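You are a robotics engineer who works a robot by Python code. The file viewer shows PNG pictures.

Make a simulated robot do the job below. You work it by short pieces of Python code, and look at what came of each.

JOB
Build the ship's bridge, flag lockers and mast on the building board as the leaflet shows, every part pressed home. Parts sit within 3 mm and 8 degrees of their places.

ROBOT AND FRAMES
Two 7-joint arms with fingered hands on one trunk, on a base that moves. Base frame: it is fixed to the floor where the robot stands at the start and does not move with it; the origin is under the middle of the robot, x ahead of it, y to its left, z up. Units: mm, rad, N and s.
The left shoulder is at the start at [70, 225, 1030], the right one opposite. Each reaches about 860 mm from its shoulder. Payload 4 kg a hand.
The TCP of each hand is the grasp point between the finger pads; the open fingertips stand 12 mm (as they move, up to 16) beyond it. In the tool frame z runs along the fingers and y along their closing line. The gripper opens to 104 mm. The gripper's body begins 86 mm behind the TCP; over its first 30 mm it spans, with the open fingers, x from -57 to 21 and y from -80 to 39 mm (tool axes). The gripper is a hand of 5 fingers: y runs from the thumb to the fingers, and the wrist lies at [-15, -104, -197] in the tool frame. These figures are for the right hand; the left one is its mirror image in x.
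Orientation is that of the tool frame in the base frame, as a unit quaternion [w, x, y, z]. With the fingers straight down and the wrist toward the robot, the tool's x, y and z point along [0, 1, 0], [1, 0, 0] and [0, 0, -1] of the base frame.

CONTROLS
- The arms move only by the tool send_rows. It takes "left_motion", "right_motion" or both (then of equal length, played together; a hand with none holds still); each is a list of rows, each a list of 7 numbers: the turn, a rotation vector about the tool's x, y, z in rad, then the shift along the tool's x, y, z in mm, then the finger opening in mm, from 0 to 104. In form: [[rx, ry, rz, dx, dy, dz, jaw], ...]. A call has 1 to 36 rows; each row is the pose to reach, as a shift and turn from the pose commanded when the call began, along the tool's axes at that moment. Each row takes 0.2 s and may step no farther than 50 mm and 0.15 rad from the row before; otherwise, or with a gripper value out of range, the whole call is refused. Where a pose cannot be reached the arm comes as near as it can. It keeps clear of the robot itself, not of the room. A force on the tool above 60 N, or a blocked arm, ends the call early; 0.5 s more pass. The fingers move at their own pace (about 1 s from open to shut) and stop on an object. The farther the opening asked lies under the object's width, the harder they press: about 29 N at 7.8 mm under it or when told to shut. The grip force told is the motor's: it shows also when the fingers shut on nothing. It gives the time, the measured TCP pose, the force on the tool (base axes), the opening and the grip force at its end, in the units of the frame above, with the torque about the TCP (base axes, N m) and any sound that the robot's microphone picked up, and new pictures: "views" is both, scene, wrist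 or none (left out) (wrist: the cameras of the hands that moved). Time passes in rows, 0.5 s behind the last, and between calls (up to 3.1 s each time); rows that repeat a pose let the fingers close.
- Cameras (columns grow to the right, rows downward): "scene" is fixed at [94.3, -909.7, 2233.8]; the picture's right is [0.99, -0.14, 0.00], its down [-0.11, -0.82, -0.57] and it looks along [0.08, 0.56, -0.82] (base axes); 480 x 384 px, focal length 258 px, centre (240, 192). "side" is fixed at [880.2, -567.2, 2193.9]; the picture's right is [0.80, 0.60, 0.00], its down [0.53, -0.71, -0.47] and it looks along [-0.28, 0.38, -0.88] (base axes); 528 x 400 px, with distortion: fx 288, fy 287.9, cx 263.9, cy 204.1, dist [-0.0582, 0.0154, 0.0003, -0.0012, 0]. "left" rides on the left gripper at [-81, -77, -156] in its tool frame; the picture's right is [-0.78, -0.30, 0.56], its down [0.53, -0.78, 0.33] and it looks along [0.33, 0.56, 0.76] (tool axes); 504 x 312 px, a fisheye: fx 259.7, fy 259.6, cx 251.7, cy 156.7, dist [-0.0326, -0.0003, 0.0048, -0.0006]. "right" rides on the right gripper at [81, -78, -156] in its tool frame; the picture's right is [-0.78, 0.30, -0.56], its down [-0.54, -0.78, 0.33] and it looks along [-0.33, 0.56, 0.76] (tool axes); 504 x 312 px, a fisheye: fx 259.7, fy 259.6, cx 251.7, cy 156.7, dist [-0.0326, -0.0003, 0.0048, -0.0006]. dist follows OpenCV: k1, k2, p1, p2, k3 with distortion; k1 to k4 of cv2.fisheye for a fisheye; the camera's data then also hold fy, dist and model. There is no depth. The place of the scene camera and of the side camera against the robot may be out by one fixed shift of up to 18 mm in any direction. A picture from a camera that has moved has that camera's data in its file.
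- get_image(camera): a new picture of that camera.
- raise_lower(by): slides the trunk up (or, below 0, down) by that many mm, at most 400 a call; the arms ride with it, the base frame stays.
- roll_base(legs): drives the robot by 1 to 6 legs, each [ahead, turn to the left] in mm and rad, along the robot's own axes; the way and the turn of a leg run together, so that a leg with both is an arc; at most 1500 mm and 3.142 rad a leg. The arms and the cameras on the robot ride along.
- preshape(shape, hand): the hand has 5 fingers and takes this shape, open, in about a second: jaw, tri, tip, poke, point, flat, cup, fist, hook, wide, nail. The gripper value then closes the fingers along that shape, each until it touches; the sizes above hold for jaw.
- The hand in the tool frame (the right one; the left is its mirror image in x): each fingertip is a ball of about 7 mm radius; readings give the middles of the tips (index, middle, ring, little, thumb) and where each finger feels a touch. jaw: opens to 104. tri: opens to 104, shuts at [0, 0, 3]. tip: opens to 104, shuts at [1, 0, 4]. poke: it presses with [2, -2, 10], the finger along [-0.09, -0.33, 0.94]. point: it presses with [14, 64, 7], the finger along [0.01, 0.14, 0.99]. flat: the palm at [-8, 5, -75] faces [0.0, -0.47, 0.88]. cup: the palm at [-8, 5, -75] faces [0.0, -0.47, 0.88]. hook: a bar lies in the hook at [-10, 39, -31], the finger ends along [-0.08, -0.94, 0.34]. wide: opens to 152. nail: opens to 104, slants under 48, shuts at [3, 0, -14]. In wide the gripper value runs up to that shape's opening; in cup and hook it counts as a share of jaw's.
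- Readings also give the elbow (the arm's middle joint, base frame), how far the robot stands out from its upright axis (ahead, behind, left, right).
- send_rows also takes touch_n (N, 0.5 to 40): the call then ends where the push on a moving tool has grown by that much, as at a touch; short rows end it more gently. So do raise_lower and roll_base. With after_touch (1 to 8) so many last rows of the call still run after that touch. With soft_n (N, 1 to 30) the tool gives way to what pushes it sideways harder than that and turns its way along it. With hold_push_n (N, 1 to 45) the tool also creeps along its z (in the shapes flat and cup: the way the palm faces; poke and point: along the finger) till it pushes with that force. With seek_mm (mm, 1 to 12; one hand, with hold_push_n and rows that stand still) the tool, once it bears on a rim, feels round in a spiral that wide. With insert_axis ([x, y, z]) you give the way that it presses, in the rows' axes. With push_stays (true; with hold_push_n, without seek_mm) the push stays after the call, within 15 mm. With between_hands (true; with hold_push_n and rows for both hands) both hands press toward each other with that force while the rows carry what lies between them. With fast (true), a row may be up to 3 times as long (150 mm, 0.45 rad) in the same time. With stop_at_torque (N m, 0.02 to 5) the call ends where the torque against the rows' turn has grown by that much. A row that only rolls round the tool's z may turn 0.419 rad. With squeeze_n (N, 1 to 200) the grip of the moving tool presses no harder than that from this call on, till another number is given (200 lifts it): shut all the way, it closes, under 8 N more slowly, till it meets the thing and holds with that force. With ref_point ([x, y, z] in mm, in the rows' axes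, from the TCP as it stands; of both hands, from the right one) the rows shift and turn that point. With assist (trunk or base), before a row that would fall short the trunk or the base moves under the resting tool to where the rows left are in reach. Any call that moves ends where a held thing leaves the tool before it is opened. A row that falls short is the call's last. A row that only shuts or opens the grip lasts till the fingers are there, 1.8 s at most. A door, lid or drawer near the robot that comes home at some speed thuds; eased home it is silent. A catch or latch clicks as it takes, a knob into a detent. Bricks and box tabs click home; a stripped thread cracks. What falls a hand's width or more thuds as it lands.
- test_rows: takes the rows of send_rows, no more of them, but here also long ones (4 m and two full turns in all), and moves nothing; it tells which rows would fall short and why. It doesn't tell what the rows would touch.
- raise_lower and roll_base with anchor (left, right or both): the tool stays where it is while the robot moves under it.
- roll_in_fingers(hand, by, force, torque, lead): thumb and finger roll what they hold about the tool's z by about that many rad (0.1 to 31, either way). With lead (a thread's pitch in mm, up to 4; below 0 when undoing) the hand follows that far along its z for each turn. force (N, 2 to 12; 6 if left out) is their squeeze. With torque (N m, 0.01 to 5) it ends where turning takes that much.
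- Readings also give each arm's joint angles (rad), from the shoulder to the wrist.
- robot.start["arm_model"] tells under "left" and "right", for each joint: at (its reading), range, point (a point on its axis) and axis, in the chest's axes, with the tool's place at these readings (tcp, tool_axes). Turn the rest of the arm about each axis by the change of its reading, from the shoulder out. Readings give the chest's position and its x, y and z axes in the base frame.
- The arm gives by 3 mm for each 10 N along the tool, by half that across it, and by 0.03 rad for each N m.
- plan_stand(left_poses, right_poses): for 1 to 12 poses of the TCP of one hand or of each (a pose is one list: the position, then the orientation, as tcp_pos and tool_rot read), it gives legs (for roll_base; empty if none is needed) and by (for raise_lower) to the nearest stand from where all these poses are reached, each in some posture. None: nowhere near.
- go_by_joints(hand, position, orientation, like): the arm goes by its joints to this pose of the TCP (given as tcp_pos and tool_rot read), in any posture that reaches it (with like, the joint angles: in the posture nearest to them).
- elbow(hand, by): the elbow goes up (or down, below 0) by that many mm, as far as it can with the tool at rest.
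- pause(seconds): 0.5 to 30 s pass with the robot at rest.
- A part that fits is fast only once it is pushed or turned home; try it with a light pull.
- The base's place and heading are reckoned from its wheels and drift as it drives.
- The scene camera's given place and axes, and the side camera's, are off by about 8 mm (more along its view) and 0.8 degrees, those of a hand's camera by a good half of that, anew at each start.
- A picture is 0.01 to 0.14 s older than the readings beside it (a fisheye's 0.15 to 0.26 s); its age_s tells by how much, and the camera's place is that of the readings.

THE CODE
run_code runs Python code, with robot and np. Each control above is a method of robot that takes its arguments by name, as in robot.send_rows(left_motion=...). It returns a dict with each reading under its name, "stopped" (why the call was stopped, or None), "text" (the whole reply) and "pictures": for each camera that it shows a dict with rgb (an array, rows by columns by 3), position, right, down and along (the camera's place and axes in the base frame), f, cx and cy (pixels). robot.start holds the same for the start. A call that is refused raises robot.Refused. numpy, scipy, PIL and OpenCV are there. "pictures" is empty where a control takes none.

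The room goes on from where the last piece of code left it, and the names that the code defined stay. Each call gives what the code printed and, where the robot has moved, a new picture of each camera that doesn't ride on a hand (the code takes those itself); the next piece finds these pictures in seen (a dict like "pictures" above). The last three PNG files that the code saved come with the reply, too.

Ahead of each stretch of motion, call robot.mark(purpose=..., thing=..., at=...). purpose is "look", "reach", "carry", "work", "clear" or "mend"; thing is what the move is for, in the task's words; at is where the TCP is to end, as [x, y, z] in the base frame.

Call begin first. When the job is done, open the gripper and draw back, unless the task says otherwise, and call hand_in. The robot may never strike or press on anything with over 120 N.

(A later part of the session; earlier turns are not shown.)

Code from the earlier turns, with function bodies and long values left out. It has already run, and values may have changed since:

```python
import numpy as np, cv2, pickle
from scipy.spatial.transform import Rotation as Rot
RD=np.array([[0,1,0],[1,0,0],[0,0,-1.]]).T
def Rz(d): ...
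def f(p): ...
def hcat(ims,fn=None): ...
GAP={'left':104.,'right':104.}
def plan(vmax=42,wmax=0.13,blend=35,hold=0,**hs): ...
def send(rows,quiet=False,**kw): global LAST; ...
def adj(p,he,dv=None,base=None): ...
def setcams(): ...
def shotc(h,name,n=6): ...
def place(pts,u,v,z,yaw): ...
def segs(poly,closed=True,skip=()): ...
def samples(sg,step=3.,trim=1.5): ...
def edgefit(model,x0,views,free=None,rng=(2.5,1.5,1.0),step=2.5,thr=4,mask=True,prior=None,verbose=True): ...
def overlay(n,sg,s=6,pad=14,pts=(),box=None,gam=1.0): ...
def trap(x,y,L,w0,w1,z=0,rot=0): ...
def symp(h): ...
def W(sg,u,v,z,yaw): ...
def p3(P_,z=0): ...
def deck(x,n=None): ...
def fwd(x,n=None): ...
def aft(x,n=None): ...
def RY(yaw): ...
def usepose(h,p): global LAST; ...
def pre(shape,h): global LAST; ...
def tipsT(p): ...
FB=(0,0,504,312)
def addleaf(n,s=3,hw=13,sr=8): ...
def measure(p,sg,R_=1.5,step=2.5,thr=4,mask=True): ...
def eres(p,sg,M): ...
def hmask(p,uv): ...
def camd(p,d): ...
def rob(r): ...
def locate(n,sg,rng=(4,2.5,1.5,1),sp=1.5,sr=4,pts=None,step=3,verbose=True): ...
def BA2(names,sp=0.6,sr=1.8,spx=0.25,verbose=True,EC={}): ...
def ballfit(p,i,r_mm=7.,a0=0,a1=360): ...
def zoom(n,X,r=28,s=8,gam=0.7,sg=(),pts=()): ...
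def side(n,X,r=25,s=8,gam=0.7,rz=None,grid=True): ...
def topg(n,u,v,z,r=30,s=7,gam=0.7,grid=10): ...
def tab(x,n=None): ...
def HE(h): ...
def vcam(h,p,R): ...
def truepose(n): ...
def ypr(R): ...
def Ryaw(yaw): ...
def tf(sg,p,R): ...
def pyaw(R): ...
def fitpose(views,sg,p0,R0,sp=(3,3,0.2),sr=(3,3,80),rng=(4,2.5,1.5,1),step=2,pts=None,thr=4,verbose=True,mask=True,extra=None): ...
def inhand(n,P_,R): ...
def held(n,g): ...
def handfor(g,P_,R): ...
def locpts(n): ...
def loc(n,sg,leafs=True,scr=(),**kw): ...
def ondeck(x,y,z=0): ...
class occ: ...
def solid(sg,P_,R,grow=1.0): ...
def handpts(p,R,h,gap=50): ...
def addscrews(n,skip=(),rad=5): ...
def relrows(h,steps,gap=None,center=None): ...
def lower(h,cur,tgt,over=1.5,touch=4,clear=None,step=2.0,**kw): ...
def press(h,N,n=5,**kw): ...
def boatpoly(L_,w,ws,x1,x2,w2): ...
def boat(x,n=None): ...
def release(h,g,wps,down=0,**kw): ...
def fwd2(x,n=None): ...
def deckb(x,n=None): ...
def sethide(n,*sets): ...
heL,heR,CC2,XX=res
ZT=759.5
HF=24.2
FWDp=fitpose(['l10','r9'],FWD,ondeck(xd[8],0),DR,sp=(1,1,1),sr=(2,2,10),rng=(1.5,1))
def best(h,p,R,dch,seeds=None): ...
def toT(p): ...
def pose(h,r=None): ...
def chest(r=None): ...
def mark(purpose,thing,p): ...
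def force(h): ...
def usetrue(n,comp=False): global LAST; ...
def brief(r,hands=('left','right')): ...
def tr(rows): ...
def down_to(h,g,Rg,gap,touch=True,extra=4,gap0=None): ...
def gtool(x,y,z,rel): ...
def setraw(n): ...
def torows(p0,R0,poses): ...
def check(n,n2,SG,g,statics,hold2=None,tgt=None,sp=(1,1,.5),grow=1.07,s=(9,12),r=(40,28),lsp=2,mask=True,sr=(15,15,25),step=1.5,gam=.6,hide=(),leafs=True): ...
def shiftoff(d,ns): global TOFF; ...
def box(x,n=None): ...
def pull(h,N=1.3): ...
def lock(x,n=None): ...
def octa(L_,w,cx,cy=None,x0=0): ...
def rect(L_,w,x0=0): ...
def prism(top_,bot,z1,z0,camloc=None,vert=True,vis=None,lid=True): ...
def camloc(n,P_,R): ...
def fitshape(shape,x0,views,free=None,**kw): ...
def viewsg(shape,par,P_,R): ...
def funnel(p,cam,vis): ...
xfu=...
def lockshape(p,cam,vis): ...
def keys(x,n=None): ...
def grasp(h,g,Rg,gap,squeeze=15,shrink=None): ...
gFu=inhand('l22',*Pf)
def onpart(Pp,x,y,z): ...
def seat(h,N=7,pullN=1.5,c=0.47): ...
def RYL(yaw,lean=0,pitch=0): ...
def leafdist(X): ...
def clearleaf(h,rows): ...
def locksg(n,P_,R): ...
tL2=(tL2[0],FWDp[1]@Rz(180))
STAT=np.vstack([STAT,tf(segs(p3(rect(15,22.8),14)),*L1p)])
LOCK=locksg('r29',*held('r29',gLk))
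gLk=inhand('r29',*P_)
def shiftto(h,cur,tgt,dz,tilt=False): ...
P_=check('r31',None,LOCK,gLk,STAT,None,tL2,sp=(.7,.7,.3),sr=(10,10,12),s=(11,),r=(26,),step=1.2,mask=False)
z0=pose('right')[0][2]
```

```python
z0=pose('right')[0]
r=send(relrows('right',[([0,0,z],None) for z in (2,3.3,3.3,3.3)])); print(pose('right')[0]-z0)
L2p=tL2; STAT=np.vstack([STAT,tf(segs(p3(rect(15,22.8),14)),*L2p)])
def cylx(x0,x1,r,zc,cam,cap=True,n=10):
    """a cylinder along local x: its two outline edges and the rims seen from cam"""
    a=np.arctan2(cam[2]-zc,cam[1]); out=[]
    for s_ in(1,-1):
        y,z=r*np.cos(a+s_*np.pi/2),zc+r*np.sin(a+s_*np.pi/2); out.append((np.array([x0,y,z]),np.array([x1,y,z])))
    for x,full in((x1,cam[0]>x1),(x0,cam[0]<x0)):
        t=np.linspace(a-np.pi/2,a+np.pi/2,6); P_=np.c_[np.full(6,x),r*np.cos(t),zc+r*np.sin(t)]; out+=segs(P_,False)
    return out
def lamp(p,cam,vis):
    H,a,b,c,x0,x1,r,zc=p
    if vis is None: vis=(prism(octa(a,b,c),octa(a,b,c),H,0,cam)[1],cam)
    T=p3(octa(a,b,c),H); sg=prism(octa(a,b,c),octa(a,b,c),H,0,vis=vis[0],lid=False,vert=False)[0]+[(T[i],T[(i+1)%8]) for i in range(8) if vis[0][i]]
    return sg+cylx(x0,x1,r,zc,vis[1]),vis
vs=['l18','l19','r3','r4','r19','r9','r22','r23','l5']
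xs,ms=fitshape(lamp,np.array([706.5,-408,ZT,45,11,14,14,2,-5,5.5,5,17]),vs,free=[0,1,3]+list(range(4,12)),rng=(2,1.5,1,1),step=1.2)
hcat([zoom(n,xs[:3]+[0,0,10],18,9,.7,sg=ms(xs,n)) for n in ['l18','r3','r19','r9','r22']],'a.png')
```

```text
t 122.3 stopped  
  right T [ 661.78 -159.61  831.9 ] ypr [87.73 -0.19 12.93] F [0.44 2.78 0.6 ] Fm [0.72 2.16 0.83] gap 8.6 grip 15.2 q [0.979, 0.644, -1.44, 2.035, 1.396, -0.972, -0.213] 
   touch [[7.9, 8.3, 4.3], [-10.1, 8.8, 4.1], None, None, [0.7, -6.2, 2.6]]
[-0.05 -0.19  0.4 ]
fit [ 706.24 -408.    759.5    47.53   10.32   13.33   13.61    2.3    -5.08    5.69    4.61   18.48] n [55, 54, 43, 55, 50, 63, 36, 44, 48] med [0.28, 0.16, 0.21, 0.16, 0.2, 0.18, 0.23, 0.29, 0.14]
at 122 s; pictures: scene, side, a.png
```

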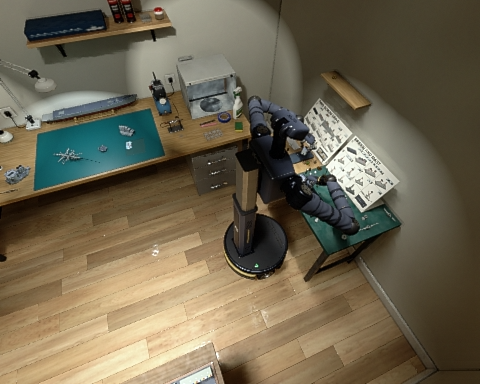

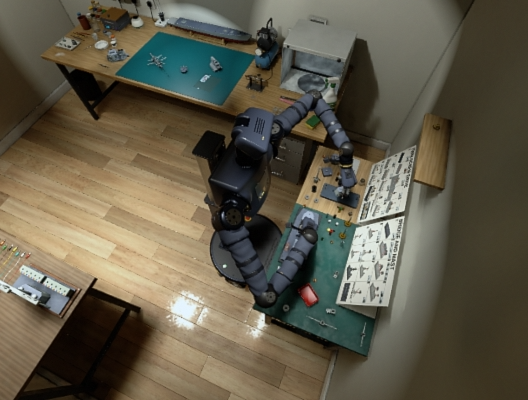

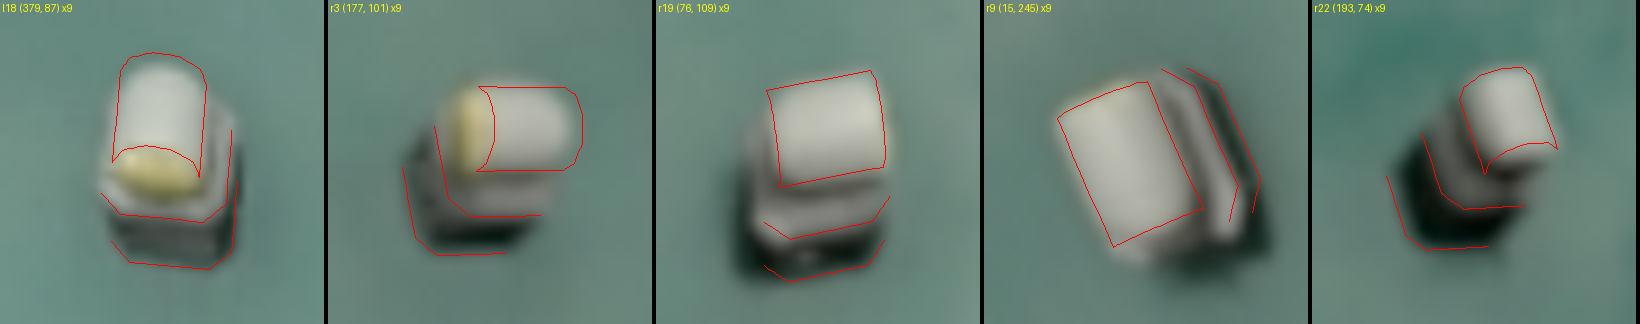

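```python
r=send(relrows('right',[([0,0.3,z],None) for z in (1,1.4,1.4)]))
if 'heard' not in r:
    p0,R0=pose('right'); hv=np.array([xs[0],xs[1],820.])
    rows=release('right',26,[(p0+[0,0,45],R0,30),(hv+[0,25,50],RY(52),50),(hv+[0,0,20],RY(47.5),54),(hv,RY(47.5),54)],hold=2,blend=25)
    if tr(rows):
        mark('reach','searchlight',hv)
        r=send(rows)
        shotc('right','r32'); loc('r32',STAT)
        Ps=fitpose('r32',viewsg(lamp,xs[4:],np.array(xs[:3]),Ryaw(xs[3])),np.array(xs[:3]),Ryaw(xs[3]),sp=(1,1,.2),sr=(3,3,20),rng=(1.5,1,1),step=1.2)
        overlay('r32',list(STAT)+list(tf(viewsg(lamp,xs[4:],*Ps)('r32'),*Ps)),3,box=FB,gam=.7).save('r.png')
```

```text
t 123.0 stopped  
  right T [ 661.9  -159.54  831.9 ] ypr [87.74 -0.07 12.83] F [ 0.1   1.53 -0.9 ] Fm  gap 9.1 grip 15.1 q [0.981, 0.642, -1.44, 2.033, 1.396, -0.974, -0.209] 
   touch [[9.1, 8.0, 4.0], [-10.5, 9.3, 3.8], None, None, [0.7, -6.6, 3.1]]
12 rows; every row is in reach
t 126.4 stopped  
  right T [ 704.98 -405.65  823.  ] ypr [47.39 -0.14 -0.08] F [-0.08 -0.29  0.3 ] Fm [ 0.1  -0.28 -0.25] gap 52.0 grip 0.2 q [0.759, 1.419, -1.33, 2.25, 1.037, -0.574, 0.11] 
   touch None
loc r32 leaf 24 screws 5 edges 273 0.19 shift [-1.16  1.48  0.72] [ 0.06 -0.58  1.19] tcp true [ 703.43 -404.22  823.11] read [ 704.98 -405.65  823.  ] [ 704.49 -405.85  822.31]
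pose [ 706.22 -407.83  759.49] ypr [47.22  0.02 -0.03] d [-0.02  0.17 -0.01 -0.56 -0.13 -5.39] sd [ 0.16  0.13  0.2   2.96  2.96 17.81] [(53, 0.17)]
at 126 s; pictures: scene, side, r.png
```

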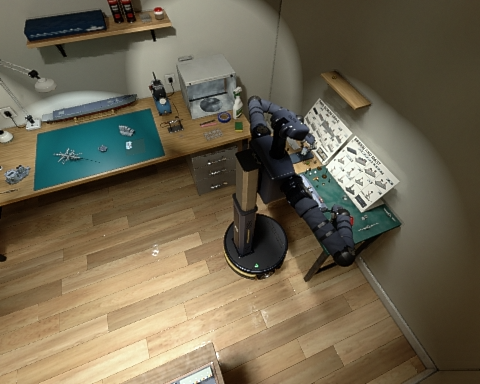

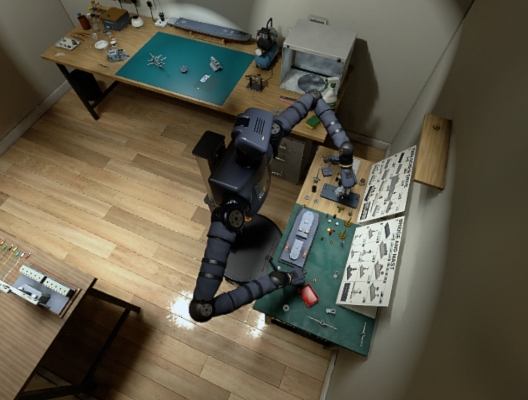

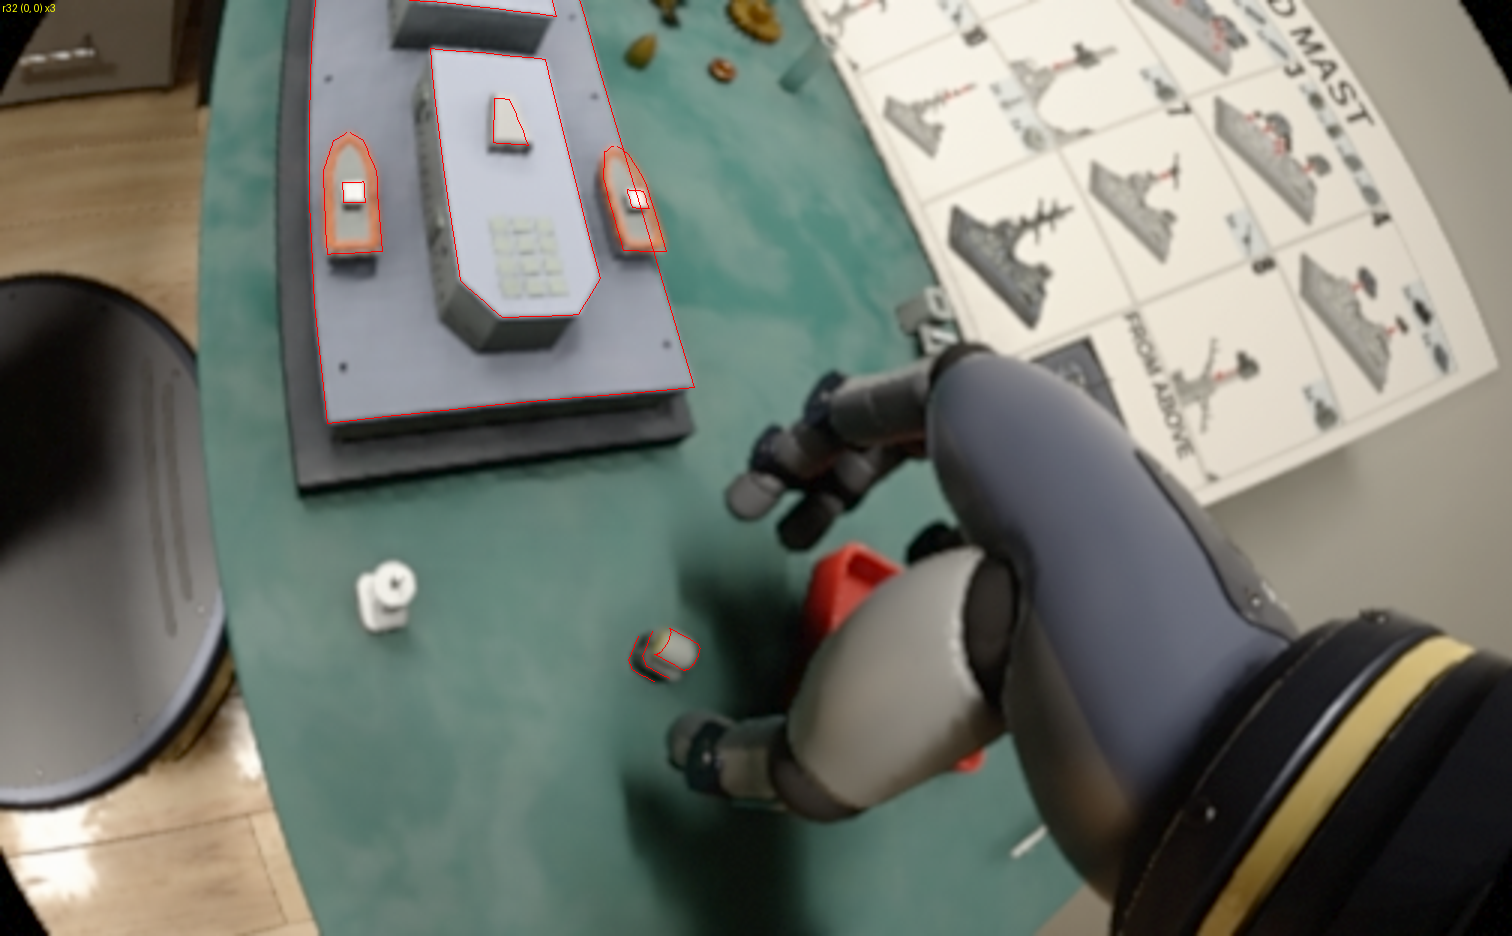

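```python
def approach(h,n,g,Rg,gap,dz=8):
    p0,R0=pose(h); H=p0[2]-g[2]; zs=[H-min(8,H/4)]
    while zs[-1]>dz+26: zs.append(zs[-1]-16)
    zs+=[z for z in (dz+12,dz+5,dz+1.5) if z<zs[-1]-2]+[dz,dz]
    g0=GAP[h]
    r=send({h+'_motion':torows(p0,R0,[(g+[0,0,z],Rg,g0+(gap-g0)*min(1,(i+1)/3)) for i,z in enumerate(zs)])}); shotc(h,n,4); return r
def settle(h,n,g,Rg,extra=3,touch=1.5):
    P_,R=usetrue(n); d=g-P_; rv=Rot.from_matrix(Rg@R.T).as_rotvec(); print('to go',d,np.degrees(rv))
    zs=list(np.arange(1.5,-d[2]+extra,1.7))
    return send(relrows(h,[(np.r_[d[:2]*min(1,(i+1)/2),-z],rv*min(1,(i+1)/2)) for i,z in enumerate(zs)]),touch_n=touch)
usetrue('r32')
gS=Ps[0]+[0,0,12.3]+Rz(47.3)@[0.5,0,0]; Rg=RY(47.3)
mark('reach','searchlight',gS)
approach('right','r33',gS,Rg,26); loc('r33',STAT)
r=settle('right','r33',gS,Rg)
shotc('right','r34',4); loc('r34',STAT); print(inhand('r34',*Ps)[0])
zoom('r34',Ps[0]+[0,0,10],40,9,.6,sg=tf(viewsg(lamp,xs[4:],*Ps)('r34'),*Ps)).save('a.png')
```

```text
true r32 [ 703.43 -404.22  823.11] [47.38  0.01  0.  ]
t 128.3 stopped  
  right T [ 707.61 -411.23  781.6 ] ypr [47.39 -0.14 -0.08] F [-0.43  0.32 -0.5 ] Fm  gap 24.4 grip 0.2 q [0.691, 1.361, -1.363, 2.145, 0.972, -0.492, 0.094] 
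   touch None
loc r33 leaf 22 screws 2 edges 209 0.17 shift [-0.9  -0.35 -0.12] [-0.8   1.13  1.88] tcp true [ 707.11 -411.32  780.34] read [ 707.61 -411.23  781.6 ] [ 708.2  -411.05  780.59]
true r33 [ 707.11 -411.32  780.34] [47.44  0.08 -0.04]
to go [-0.55  3.86 -8.55] [ 0.08 -0.02 -0.14]
t 130.0 stopped stopped in row 6 (right hand): the force on the tool changed by as much as was asked; the  
  right T [ 707.75 -406.92  771.7 ] ypr [47.39 -0.14 -0.08] F [-0.44 -1.23  0.  ] Fm  gap 25.5 grip 0.0 q [0.717, 1.339, -1.414, 2.128, 0.923, -0.476, 0.134] 
   touch [[9.7, 20.7, 12.7], None, None, None, None]
loc r34 leaf 22 screws 2 edges 207 0.2 shift [-1.59 -0.42 -0.55] [-1.31  1.19  0.93] tcp true [ 707.07 -407.15  771.82] read [ 707.75 -406.92  771.7 ] [ 708.86 -406.63  772.51]
[ 0.18 -1.06 12.33]
at 130 s; pictures: scene, side, a.png
```

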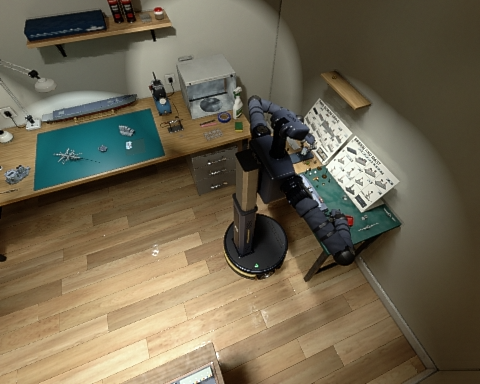

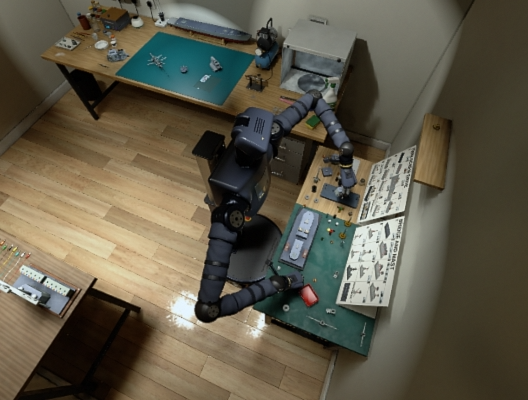

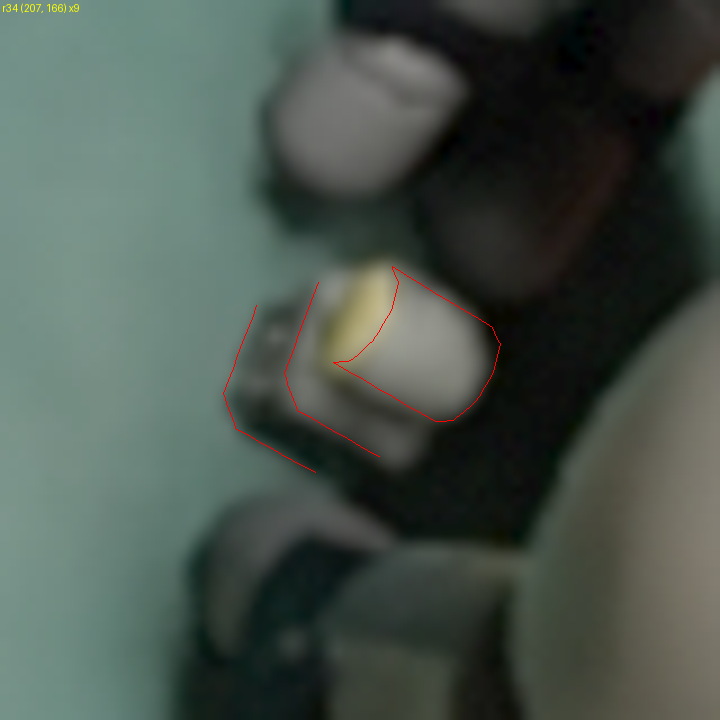

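```python
r=send({'right_motion':[[0,0,0,0,0,0,0]]*3},squeeze_n=11); print(r['right_fingertips'])
shotc('right','r35'); loc('r35',STAT)
Ps2=fitpose('r35',viewsg(lamp,xs[4:],*Ps),*Ps,sp=(1.5,1.5,.3),sr=(15,15,40),rng=(2,1.5,1,1),step=1.2,mask=False); gSe=inhand('r35',*Ps2); print(gSe[0])
hcat([zoom('r35',Ps[0]+[0,0,10],32,10,.6,sg=tf(viewsg(lamp,xs[4:],*Ps2)('r35'),*Ps2)),zoom('r35',Ps[0]+[0,0,10],32,10,.6)],'a.png')
def key2(x,n=None):
    dx,y1,dL,da,db,dh=x
    return [tuple(s) for s in tf(segs(trap(dx,y1,dL,da,db,HF+dh)),*FWDp)]
with occ('l23',solid(np.array(funnel(xfu[4:],None,None)[0]),*held('l23',gFu)),*handpts(*truepose('r24'),'right',10)): loc('l23',STAT)
xk2=edgefit(key2,[61.5,0,5.5,2.6,5,4.2],['l11','l17','l21','l22','r5','l10','r24','r29','r13'],rng=(1.2,1,.8),step=1,prior=lambda x:np.array([(x[5]-4.3)*5]))
hcat([zoom(n,onpart(FWDp,61.5,0,HF),12,14,1,sg=key2(xk2)) for n in ['l17','l22','r5','r29','r13']],'b.png')
```

```text
t 131.9 stopped  
  right T [ 707.94 -406.97  771.8 ] ypr [47.39 -0.14 -0.08] F [0.68 0.23 1.9 ] Fm [0.07 0.01 0.8 ] gap 7.6 grip 10.0 q [0.717, 1.339, -1.414, 2.128, 0.923, -0.476, 0.134] 
   touch [[5.8, 5.9, 6.0], [-6.3, 5.5, 3.1], None, None, [-0.5, -7.7, 3.3]]
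[[8.7, 8.4, 4.3], [-8.5, 9.5, 4.1], [-24.6, -6.9, -63.0], [-36.5, -6.9, -69.2], [-0.6, -13.0, 3.0]]
loc r35 leaf 22 screws 2 edges 206 0.18 shift [-1.58 -0.56 -0.45] [-1.37  1.19  1.33] tcp true [ 707.34 -407.39  772.06] read [ 707.94 -406.97  771.8 ] [ 709.11 -406.76  772.65]
pose [ 706.08 -408.08  759.5 ] ypr [48.89  0.69 -0.93] d [ -0.14  -0.25   0.01 -19.19  -3.9   29.21] sd [ 0.24  0.2   0.29 11.28 10.08 20.72] [(61, 0.17)]
[ 0.48 -1.34 12.56]
loc l23 leaf 16 screws 5 edges 177 0.17 shift [-0.93 -1.77  0.79] [ 1.16 -0.71 -1.66] tcp true [790.49  92.3  907.53] read [791.02  94.49 906.7 ] [791.33  94.06 906.68]
fit [62.03 -0.03  5.51  2.68  5.2   4.3 ] n [17, 15, 25, 37, 6, 13, 9, 4, 13] med [0.18, 0.18, 0.14, 0.09, 0.25, 0.22, 0.06, 0.51, 0.2]
at 132 s; pictures: scene, side, a.png, b.png
```

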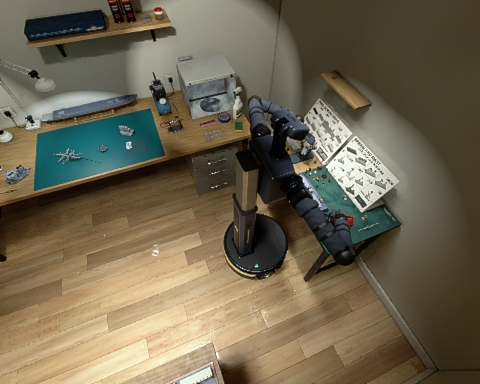

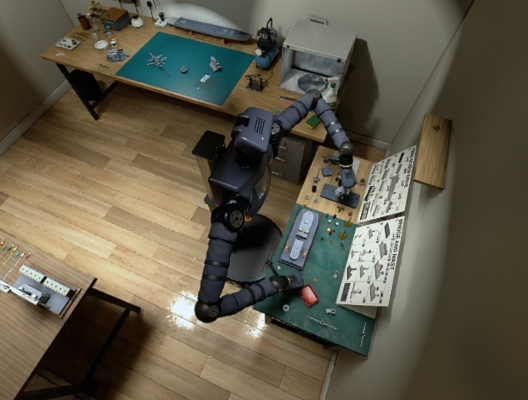

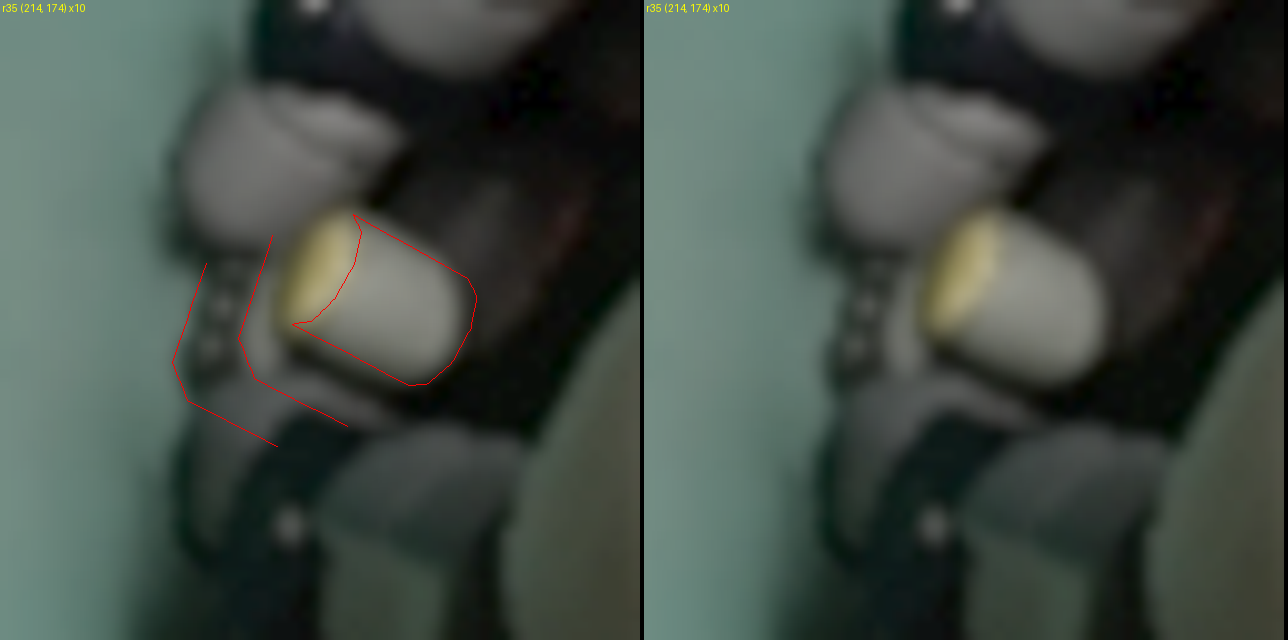

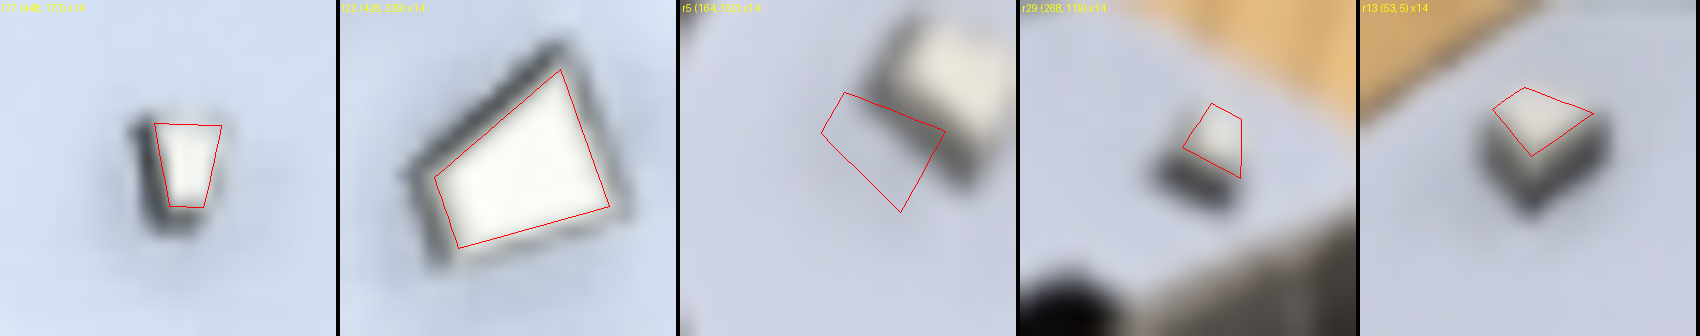

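```python
gSe=(np.array([0.3,-1.3,12.5]),RD.T@Rz(90+0.3))
usetrue('r35',True)
tS=(onpart(FWDp,62.0,0,HF),FWDp[1]); hp,hR=handfor(gSe,tS[0]+[0,0,13],tS[1]); print(hp,ypr(hR))
pr,Rr_=pose('right')
rows=plan(vmax=38,wmax=0.14,right=[(pr+[0,0,20],Rr_,0),(pr+[0,15,100],RY(42),0),(hp+[0,-15,32],hR,0),(hp+[0,0,14],hR,0),(hp,hR,0)],hold=2,blend=25)
if tr(rows):
    mark('carry','searchlight',hp)
    r=send(rows)
    shotc('right','r36'); shotc('left','l24')
    FUN=np.array(funnel(xfu[4:],None,None)[0])
    SGs=viewsg(lamp,xs[4:],*held('r36',gSe))
    P_=check('r36',None,SGs('r36'),gSe,STAT,None,tS,sp=(.7,.7,.3),sr=(10,10,12),s=(11,),r=(26,),step=1.2,mask=False)
    overlay('r36',list(STAT)+key2(xk2),3,box=FB,gam=.7).save('r.png'); overlay('l24',list(STAT)+key2(xk2),3,box=FB,gam=.7).save('l.png')
```

```text
true r35 [ 707.34 -407.39  772.06] [47.43  0.07 -0.07]
[678.26 -50.65 842.96] [-0.96  0.01 -0.01]
16 rows; every row is in reach
t 135.3 stopped  
  right T [682.06 -49.89 843.2 ] ypr [-1.23 -0.23 -0.11] F [-0.08 -0.29  0.4 ] Fm [ 0.19 -0.08 -0.3 ] gap 6.9 grip 10.8 q [0.96, -0.026, -1.632, 1.958, 0.337, -1.951, 1.772] 
   touch [[5.7, 4.7, 4.8], [-6.4, 6.1, 4.3], None, None, [-0.2, -7.0, 3.2]]
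loc r36 leaf 27 screws 2 edges 136 0.16 shift [ 0.1  -2.23 -0.06] [-0.99 -0.48 -1.03] tcp true [681.63 -51.54 843.11] read [682.06 -49.89 843.2 ] [681.55 -49.07 843.05]
held [ 3.43 -0.91 13.15]
pose [680.57 -51.06 830.59] ypr [-0.55 -0.13 -0.3 ] d [ 0.18  0.19 -0.02 -2.65  2.3   5.64] sd [ 0.24  0.19  0.29  7.59  9.34 11.19] [(47, 0.25)]
off target 1 [ 3.6  -0.72 13.13] [-0.29 -0.13  0.11]
at 135 s; pictures: scene, side, a.png, r.png, l.png
```

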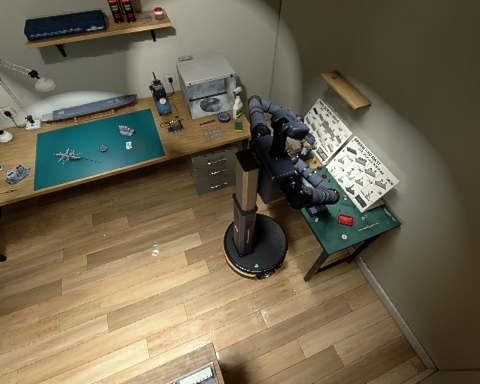

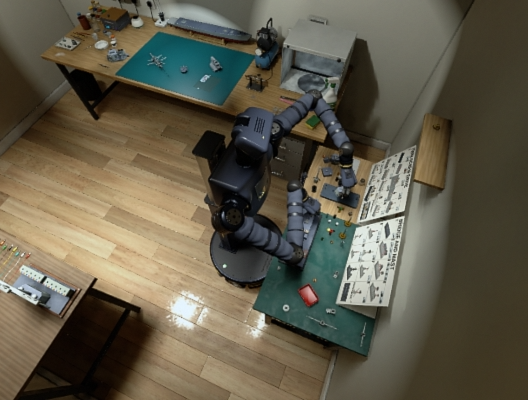

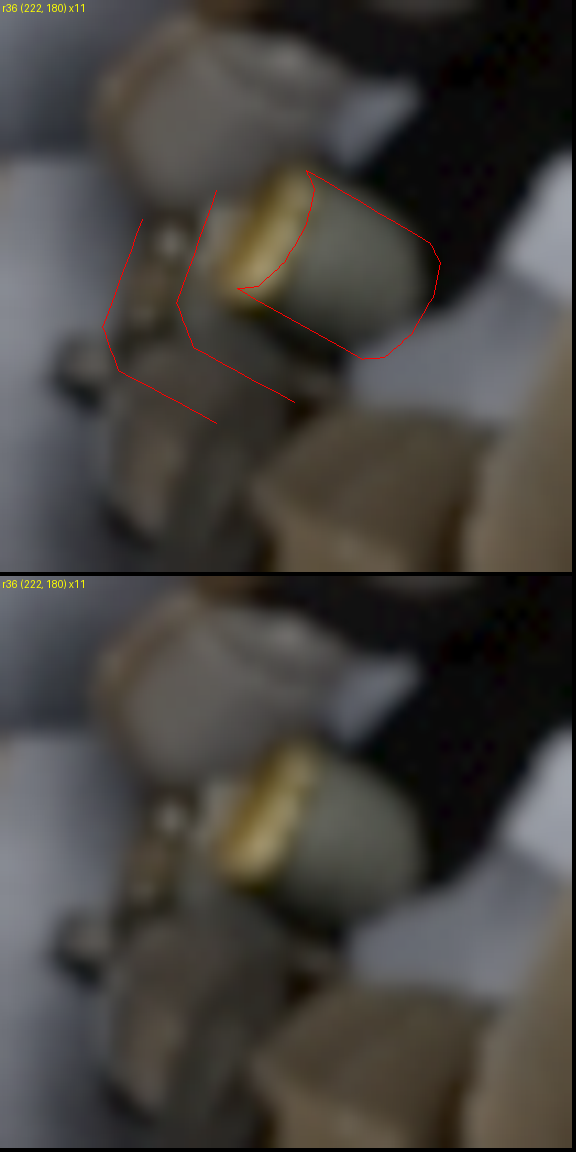

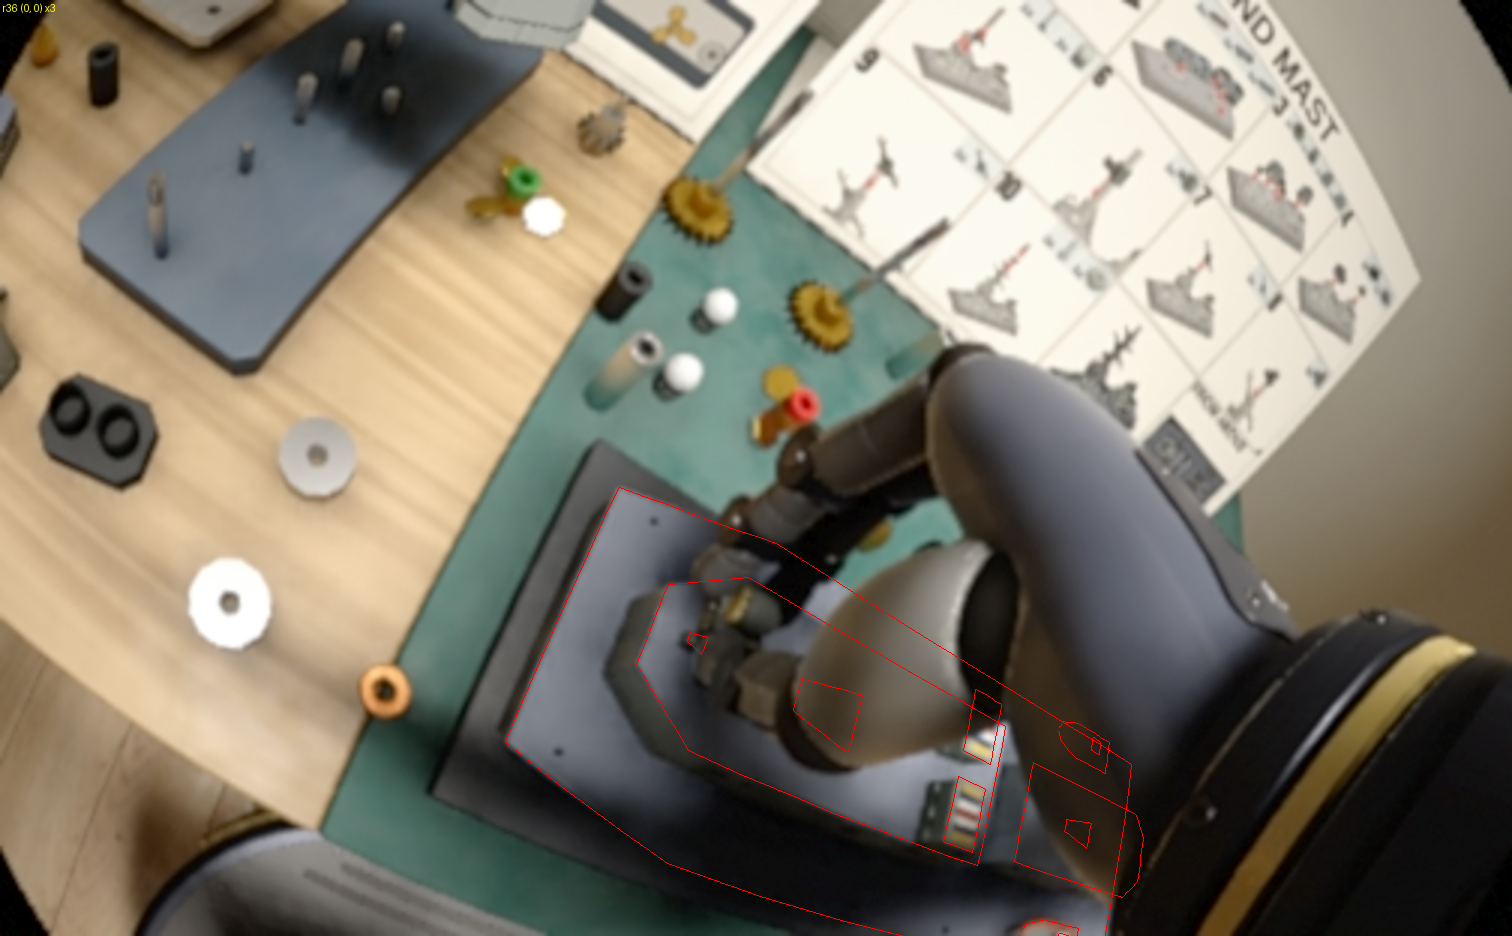

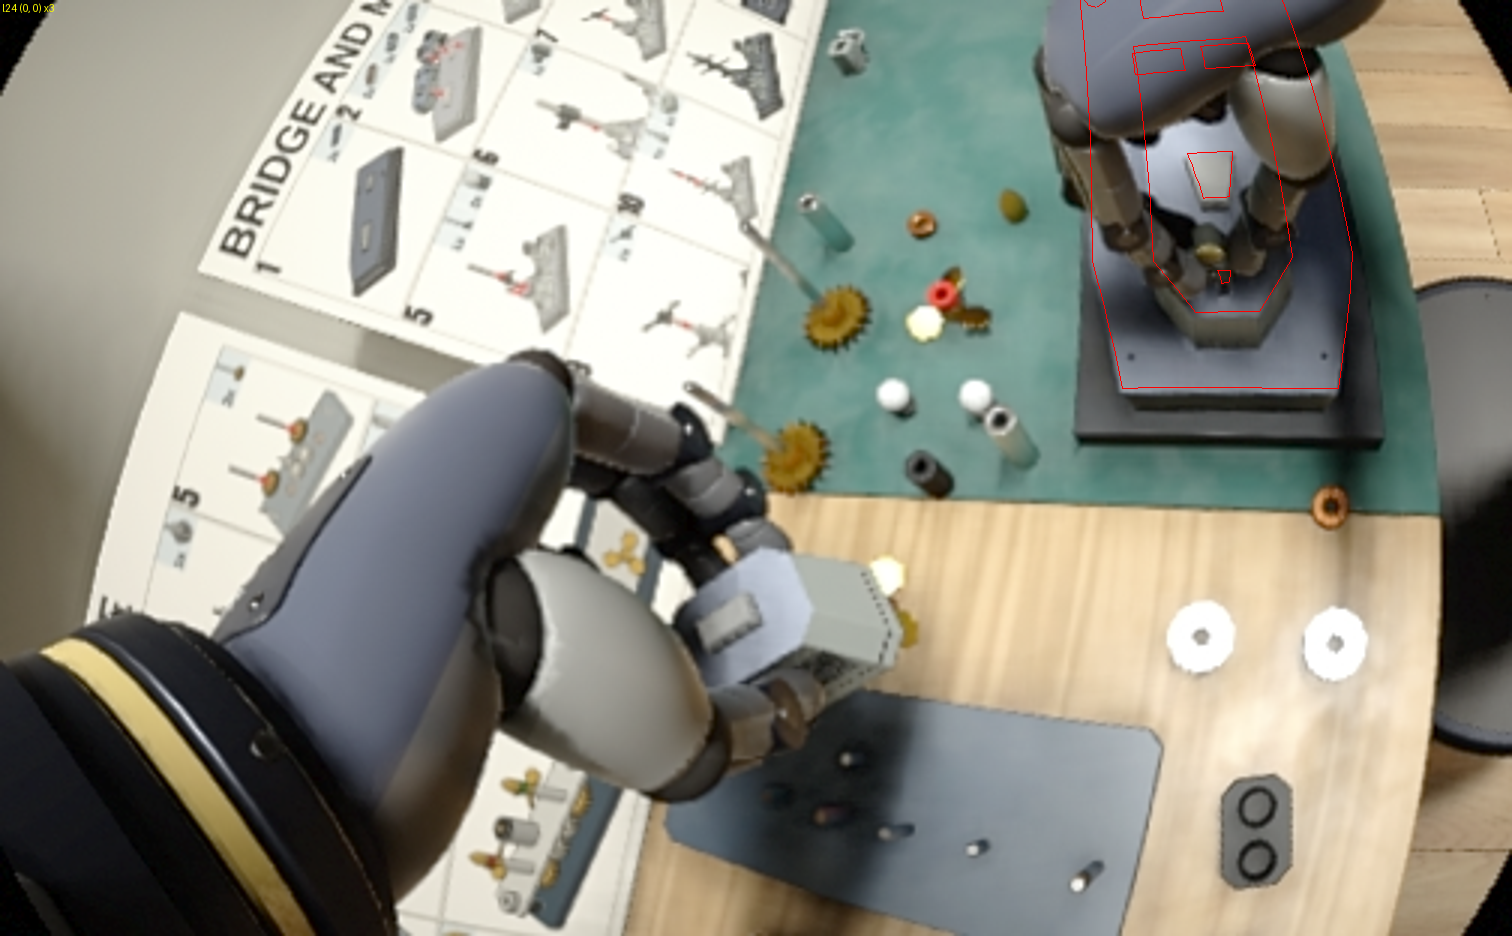

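```python
usetrue('r36')
mark('work','searchlight',pose('right')[0]+[-3.4,0.8,-13])
r=shiftto('right',(tS[0]+[2.8,-0.8,13.1],tS[1]),tS,7)
shotc('right','r37')
P_=check('r37',None,SGs('r36'),gSe,STAT,None,tS,sp=(.5,.5,.3),sr=(10,10,12),s=(11,),r=(26,),step=1.2,mask=False)
```

```text
true r36 [681.63 -51.54 843.11] [-1.17 -0.26 -0.14]
shift [-2.8  0.8 -6.1] turn [0. 0. 0.]
t 136.2 stopped  
  right T [678.25 -49.79 836.7 ] ypr [-1.14 -0.16 -0.02] F [-0.6  -0.67 -1.1 ] Fm  gap 6.9 grip 11.1 q [0.948, -0.028, -1.648, 1.953, 0.323, -1.946, 1.778] 
   touch [[6.0, 4.6, 3.0], [-5.9, 6.3, 4.1], None, None, [0.0, -5.9, 3.0]]
loc r37 leaf 24 screws 2 edges 128 0.17 shift [ 0.53 -1.    3.  ] [-0.43 -0.06  1.09] tcp true [678.72 -49.17 839.08] read [678.25 -49.79 836.7 ] [678.08 -48.18 836.04]
held [0.53 1.48 9.11]
pose [677.51 -48.75 826.57] ypr [-0.51 -0.16 -0.17] d [ 0.02  0.1   0.   -2.41  2.62  4.34] sd [ 0.23  0.18  0.28  7.71  9.2  11.23] [(44, 0.33)]
off target 1 [0.54 1.59 9.12] [-0.16 -0.17  0.15]
at 136 s; pictures: scene, side, a.png
```

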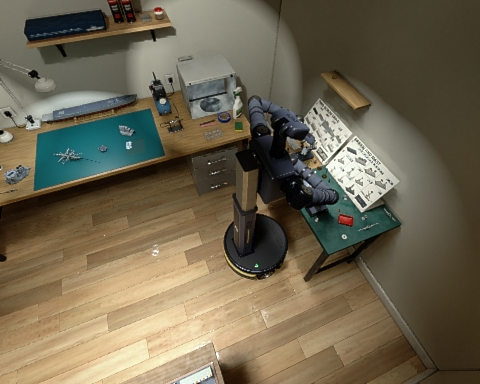

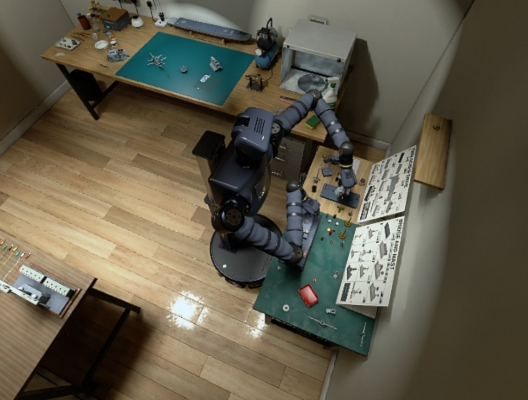

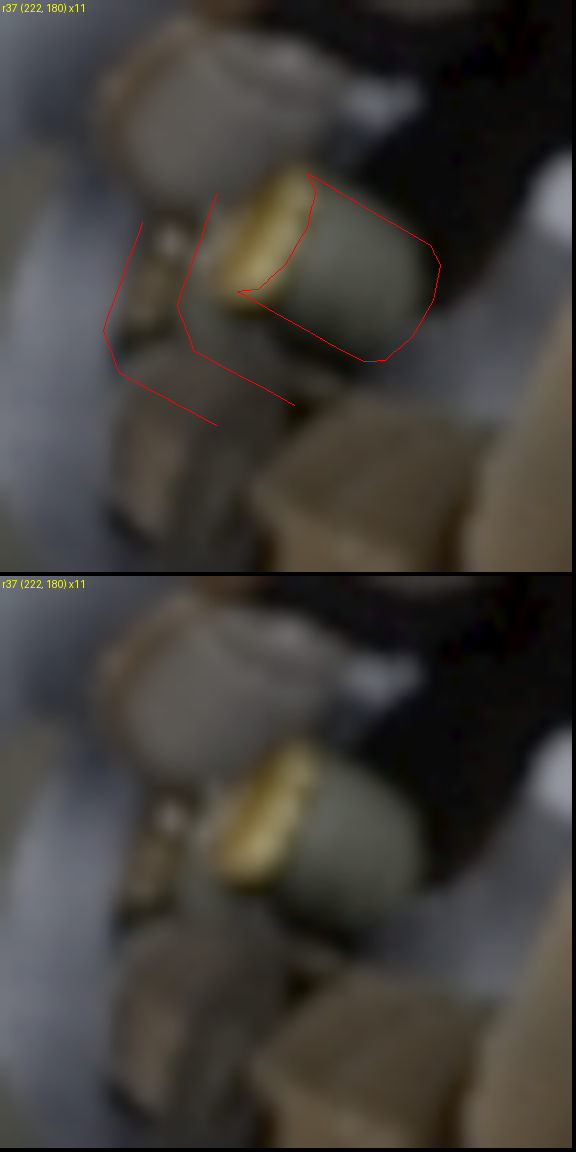

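```python
shotc('left','l25',10); shotc('right','r38',10)
with occ('l25',solid(FUN,*held('l25',gFu)),*handpts(*truepose('r37'),'right',10)): loc('l25',STAT)
with occ('r38',solid(SGs('r36'),*held('r38',gSe))): loc('r38',STAT,sp=1,sr=2.5)
for m in ['r37','r38']: print(m,held(m,gSe)[0]-tS[0])
cA=held('r37',gSe); cB=(tS[0]+[0.6,0.0,7.0],tS[1])
f_=lambda c:tf(viewsg(lamp,xs[4:],*c)('l25'),*c)
hcat([zoom('l25',tS[0]+[0,0,15],16,16,.5,sg=list(f_(c))+key2(xk2)) for c in (cA,cB)]+[zoom('l25',tS[0]+[0,0,15],16,16,.5)],'a.png')
overlay('r38',list(STAT),4,box=(120,120,380,312),gam=.6,pts=[XX['sc%d'%i] for i in range(8)]).save('r.png')
```

```text
loc l25 leaf 16 screws 2 edges 54 0.22 shift [-1.45 -1.04  0.64] [-0.04 -1.1   0.03] tcp true [790.06  92.9  907.3 ] read [791.12  94.47 906.5 ] [791.33  93.94 906.55]
loc r38 leaf 24 screws 2 edges 129 0.18 shift [ 0.55 -0.96  2.96] [-0.64 -0.02  1.01] tcp true [678.73 -49.16 839.06] read [678.25 -49.79 836.7 ] [678.08 -48.18 836.04]
r37 [0.53 1.48 9.11]
r38 [0.54 1.49 9.1 ]
at 136 s; pictures: a.png, r.png
```

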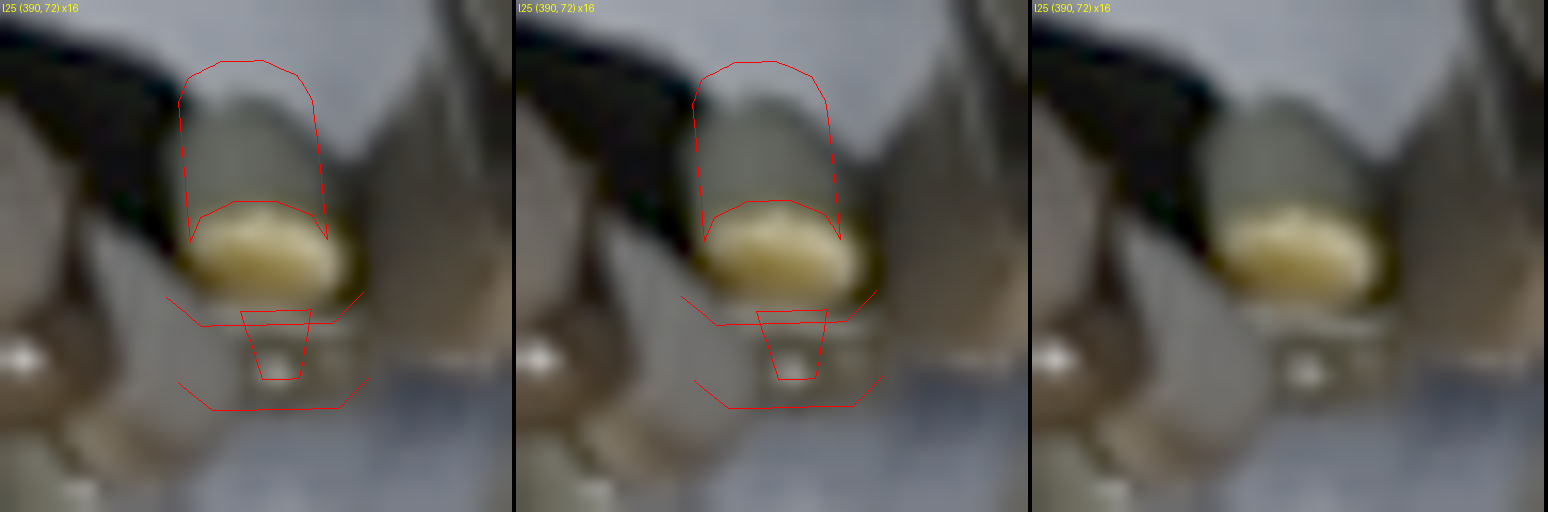

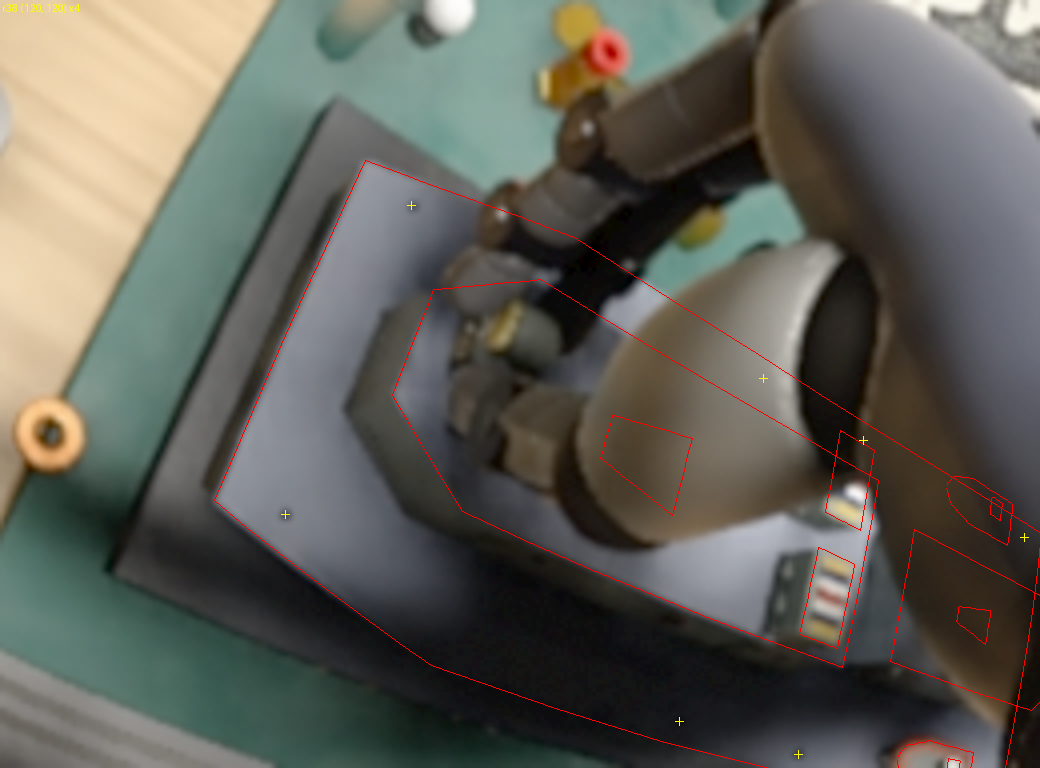

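```python
z0=pose('right')[0][2]
r=lower('right',(tS[0]+[0.2,0.9,8],tS[1]),tS,touch=3,clear=1.6,over=2.5,step=1.5); print('down',z0-pose('right')[0][2])
shotc('right','r39')
P_=check('r39',None,SGs('r36'),gSe,STAT,None,tS,sp=(.5,.5,.3),sr=(10,10,12),s=(11,),r=(26,),step=1.2,mask=False)
```

```text
shift [-0.2 -0.9 -8. ] turn [0. 0. 0.]
t 137.8 stopped stopped in row 5 (right hand): the force on the tool changed by as much as was asked; the  
  right T [677.28 -51.08 835.5 ] ypr [-1.14 -0.16 -0.02] F [-0.09  0.44  1.2 ] Fm  gap 6.7 grip 10.8 q [0.942, -0.024, -1.649, 1.955, 0.316, -1.944, 1.778] 
   touch [[6.5, 4.7, 4.7], [-6.5, 6.4, 3.7], None, None, [-0.2, -7.9, 2.8]]
down 1.2000000000000455
loc r39 leaf 26 screws 2 edges 130 0.16 shift [ 0.15 -1.03 -1.15] [-1.15 -0.87  0.73] tcp true [677.24 -50.78 834.16] read [677.28 -51.08 835.5 ] [676.88 -49.62 835.15]
held [-0.96 -0.12  4.2 ]
pose [676.05 -50.55 821.67] ypr [-0.69 -0.1  -0.45] d [ 0.04 -0.1   0.02 -7.93  3.63  1.12] sd [ 0.22  0.18  0.28  7.66  9.21 11.16] [(44, 0.16)]
off target 1 [-0.92 -0.22  4.22] [-0.44 -0.1  -0.04]
at 138 s; pictures: scene, side, a.png
```

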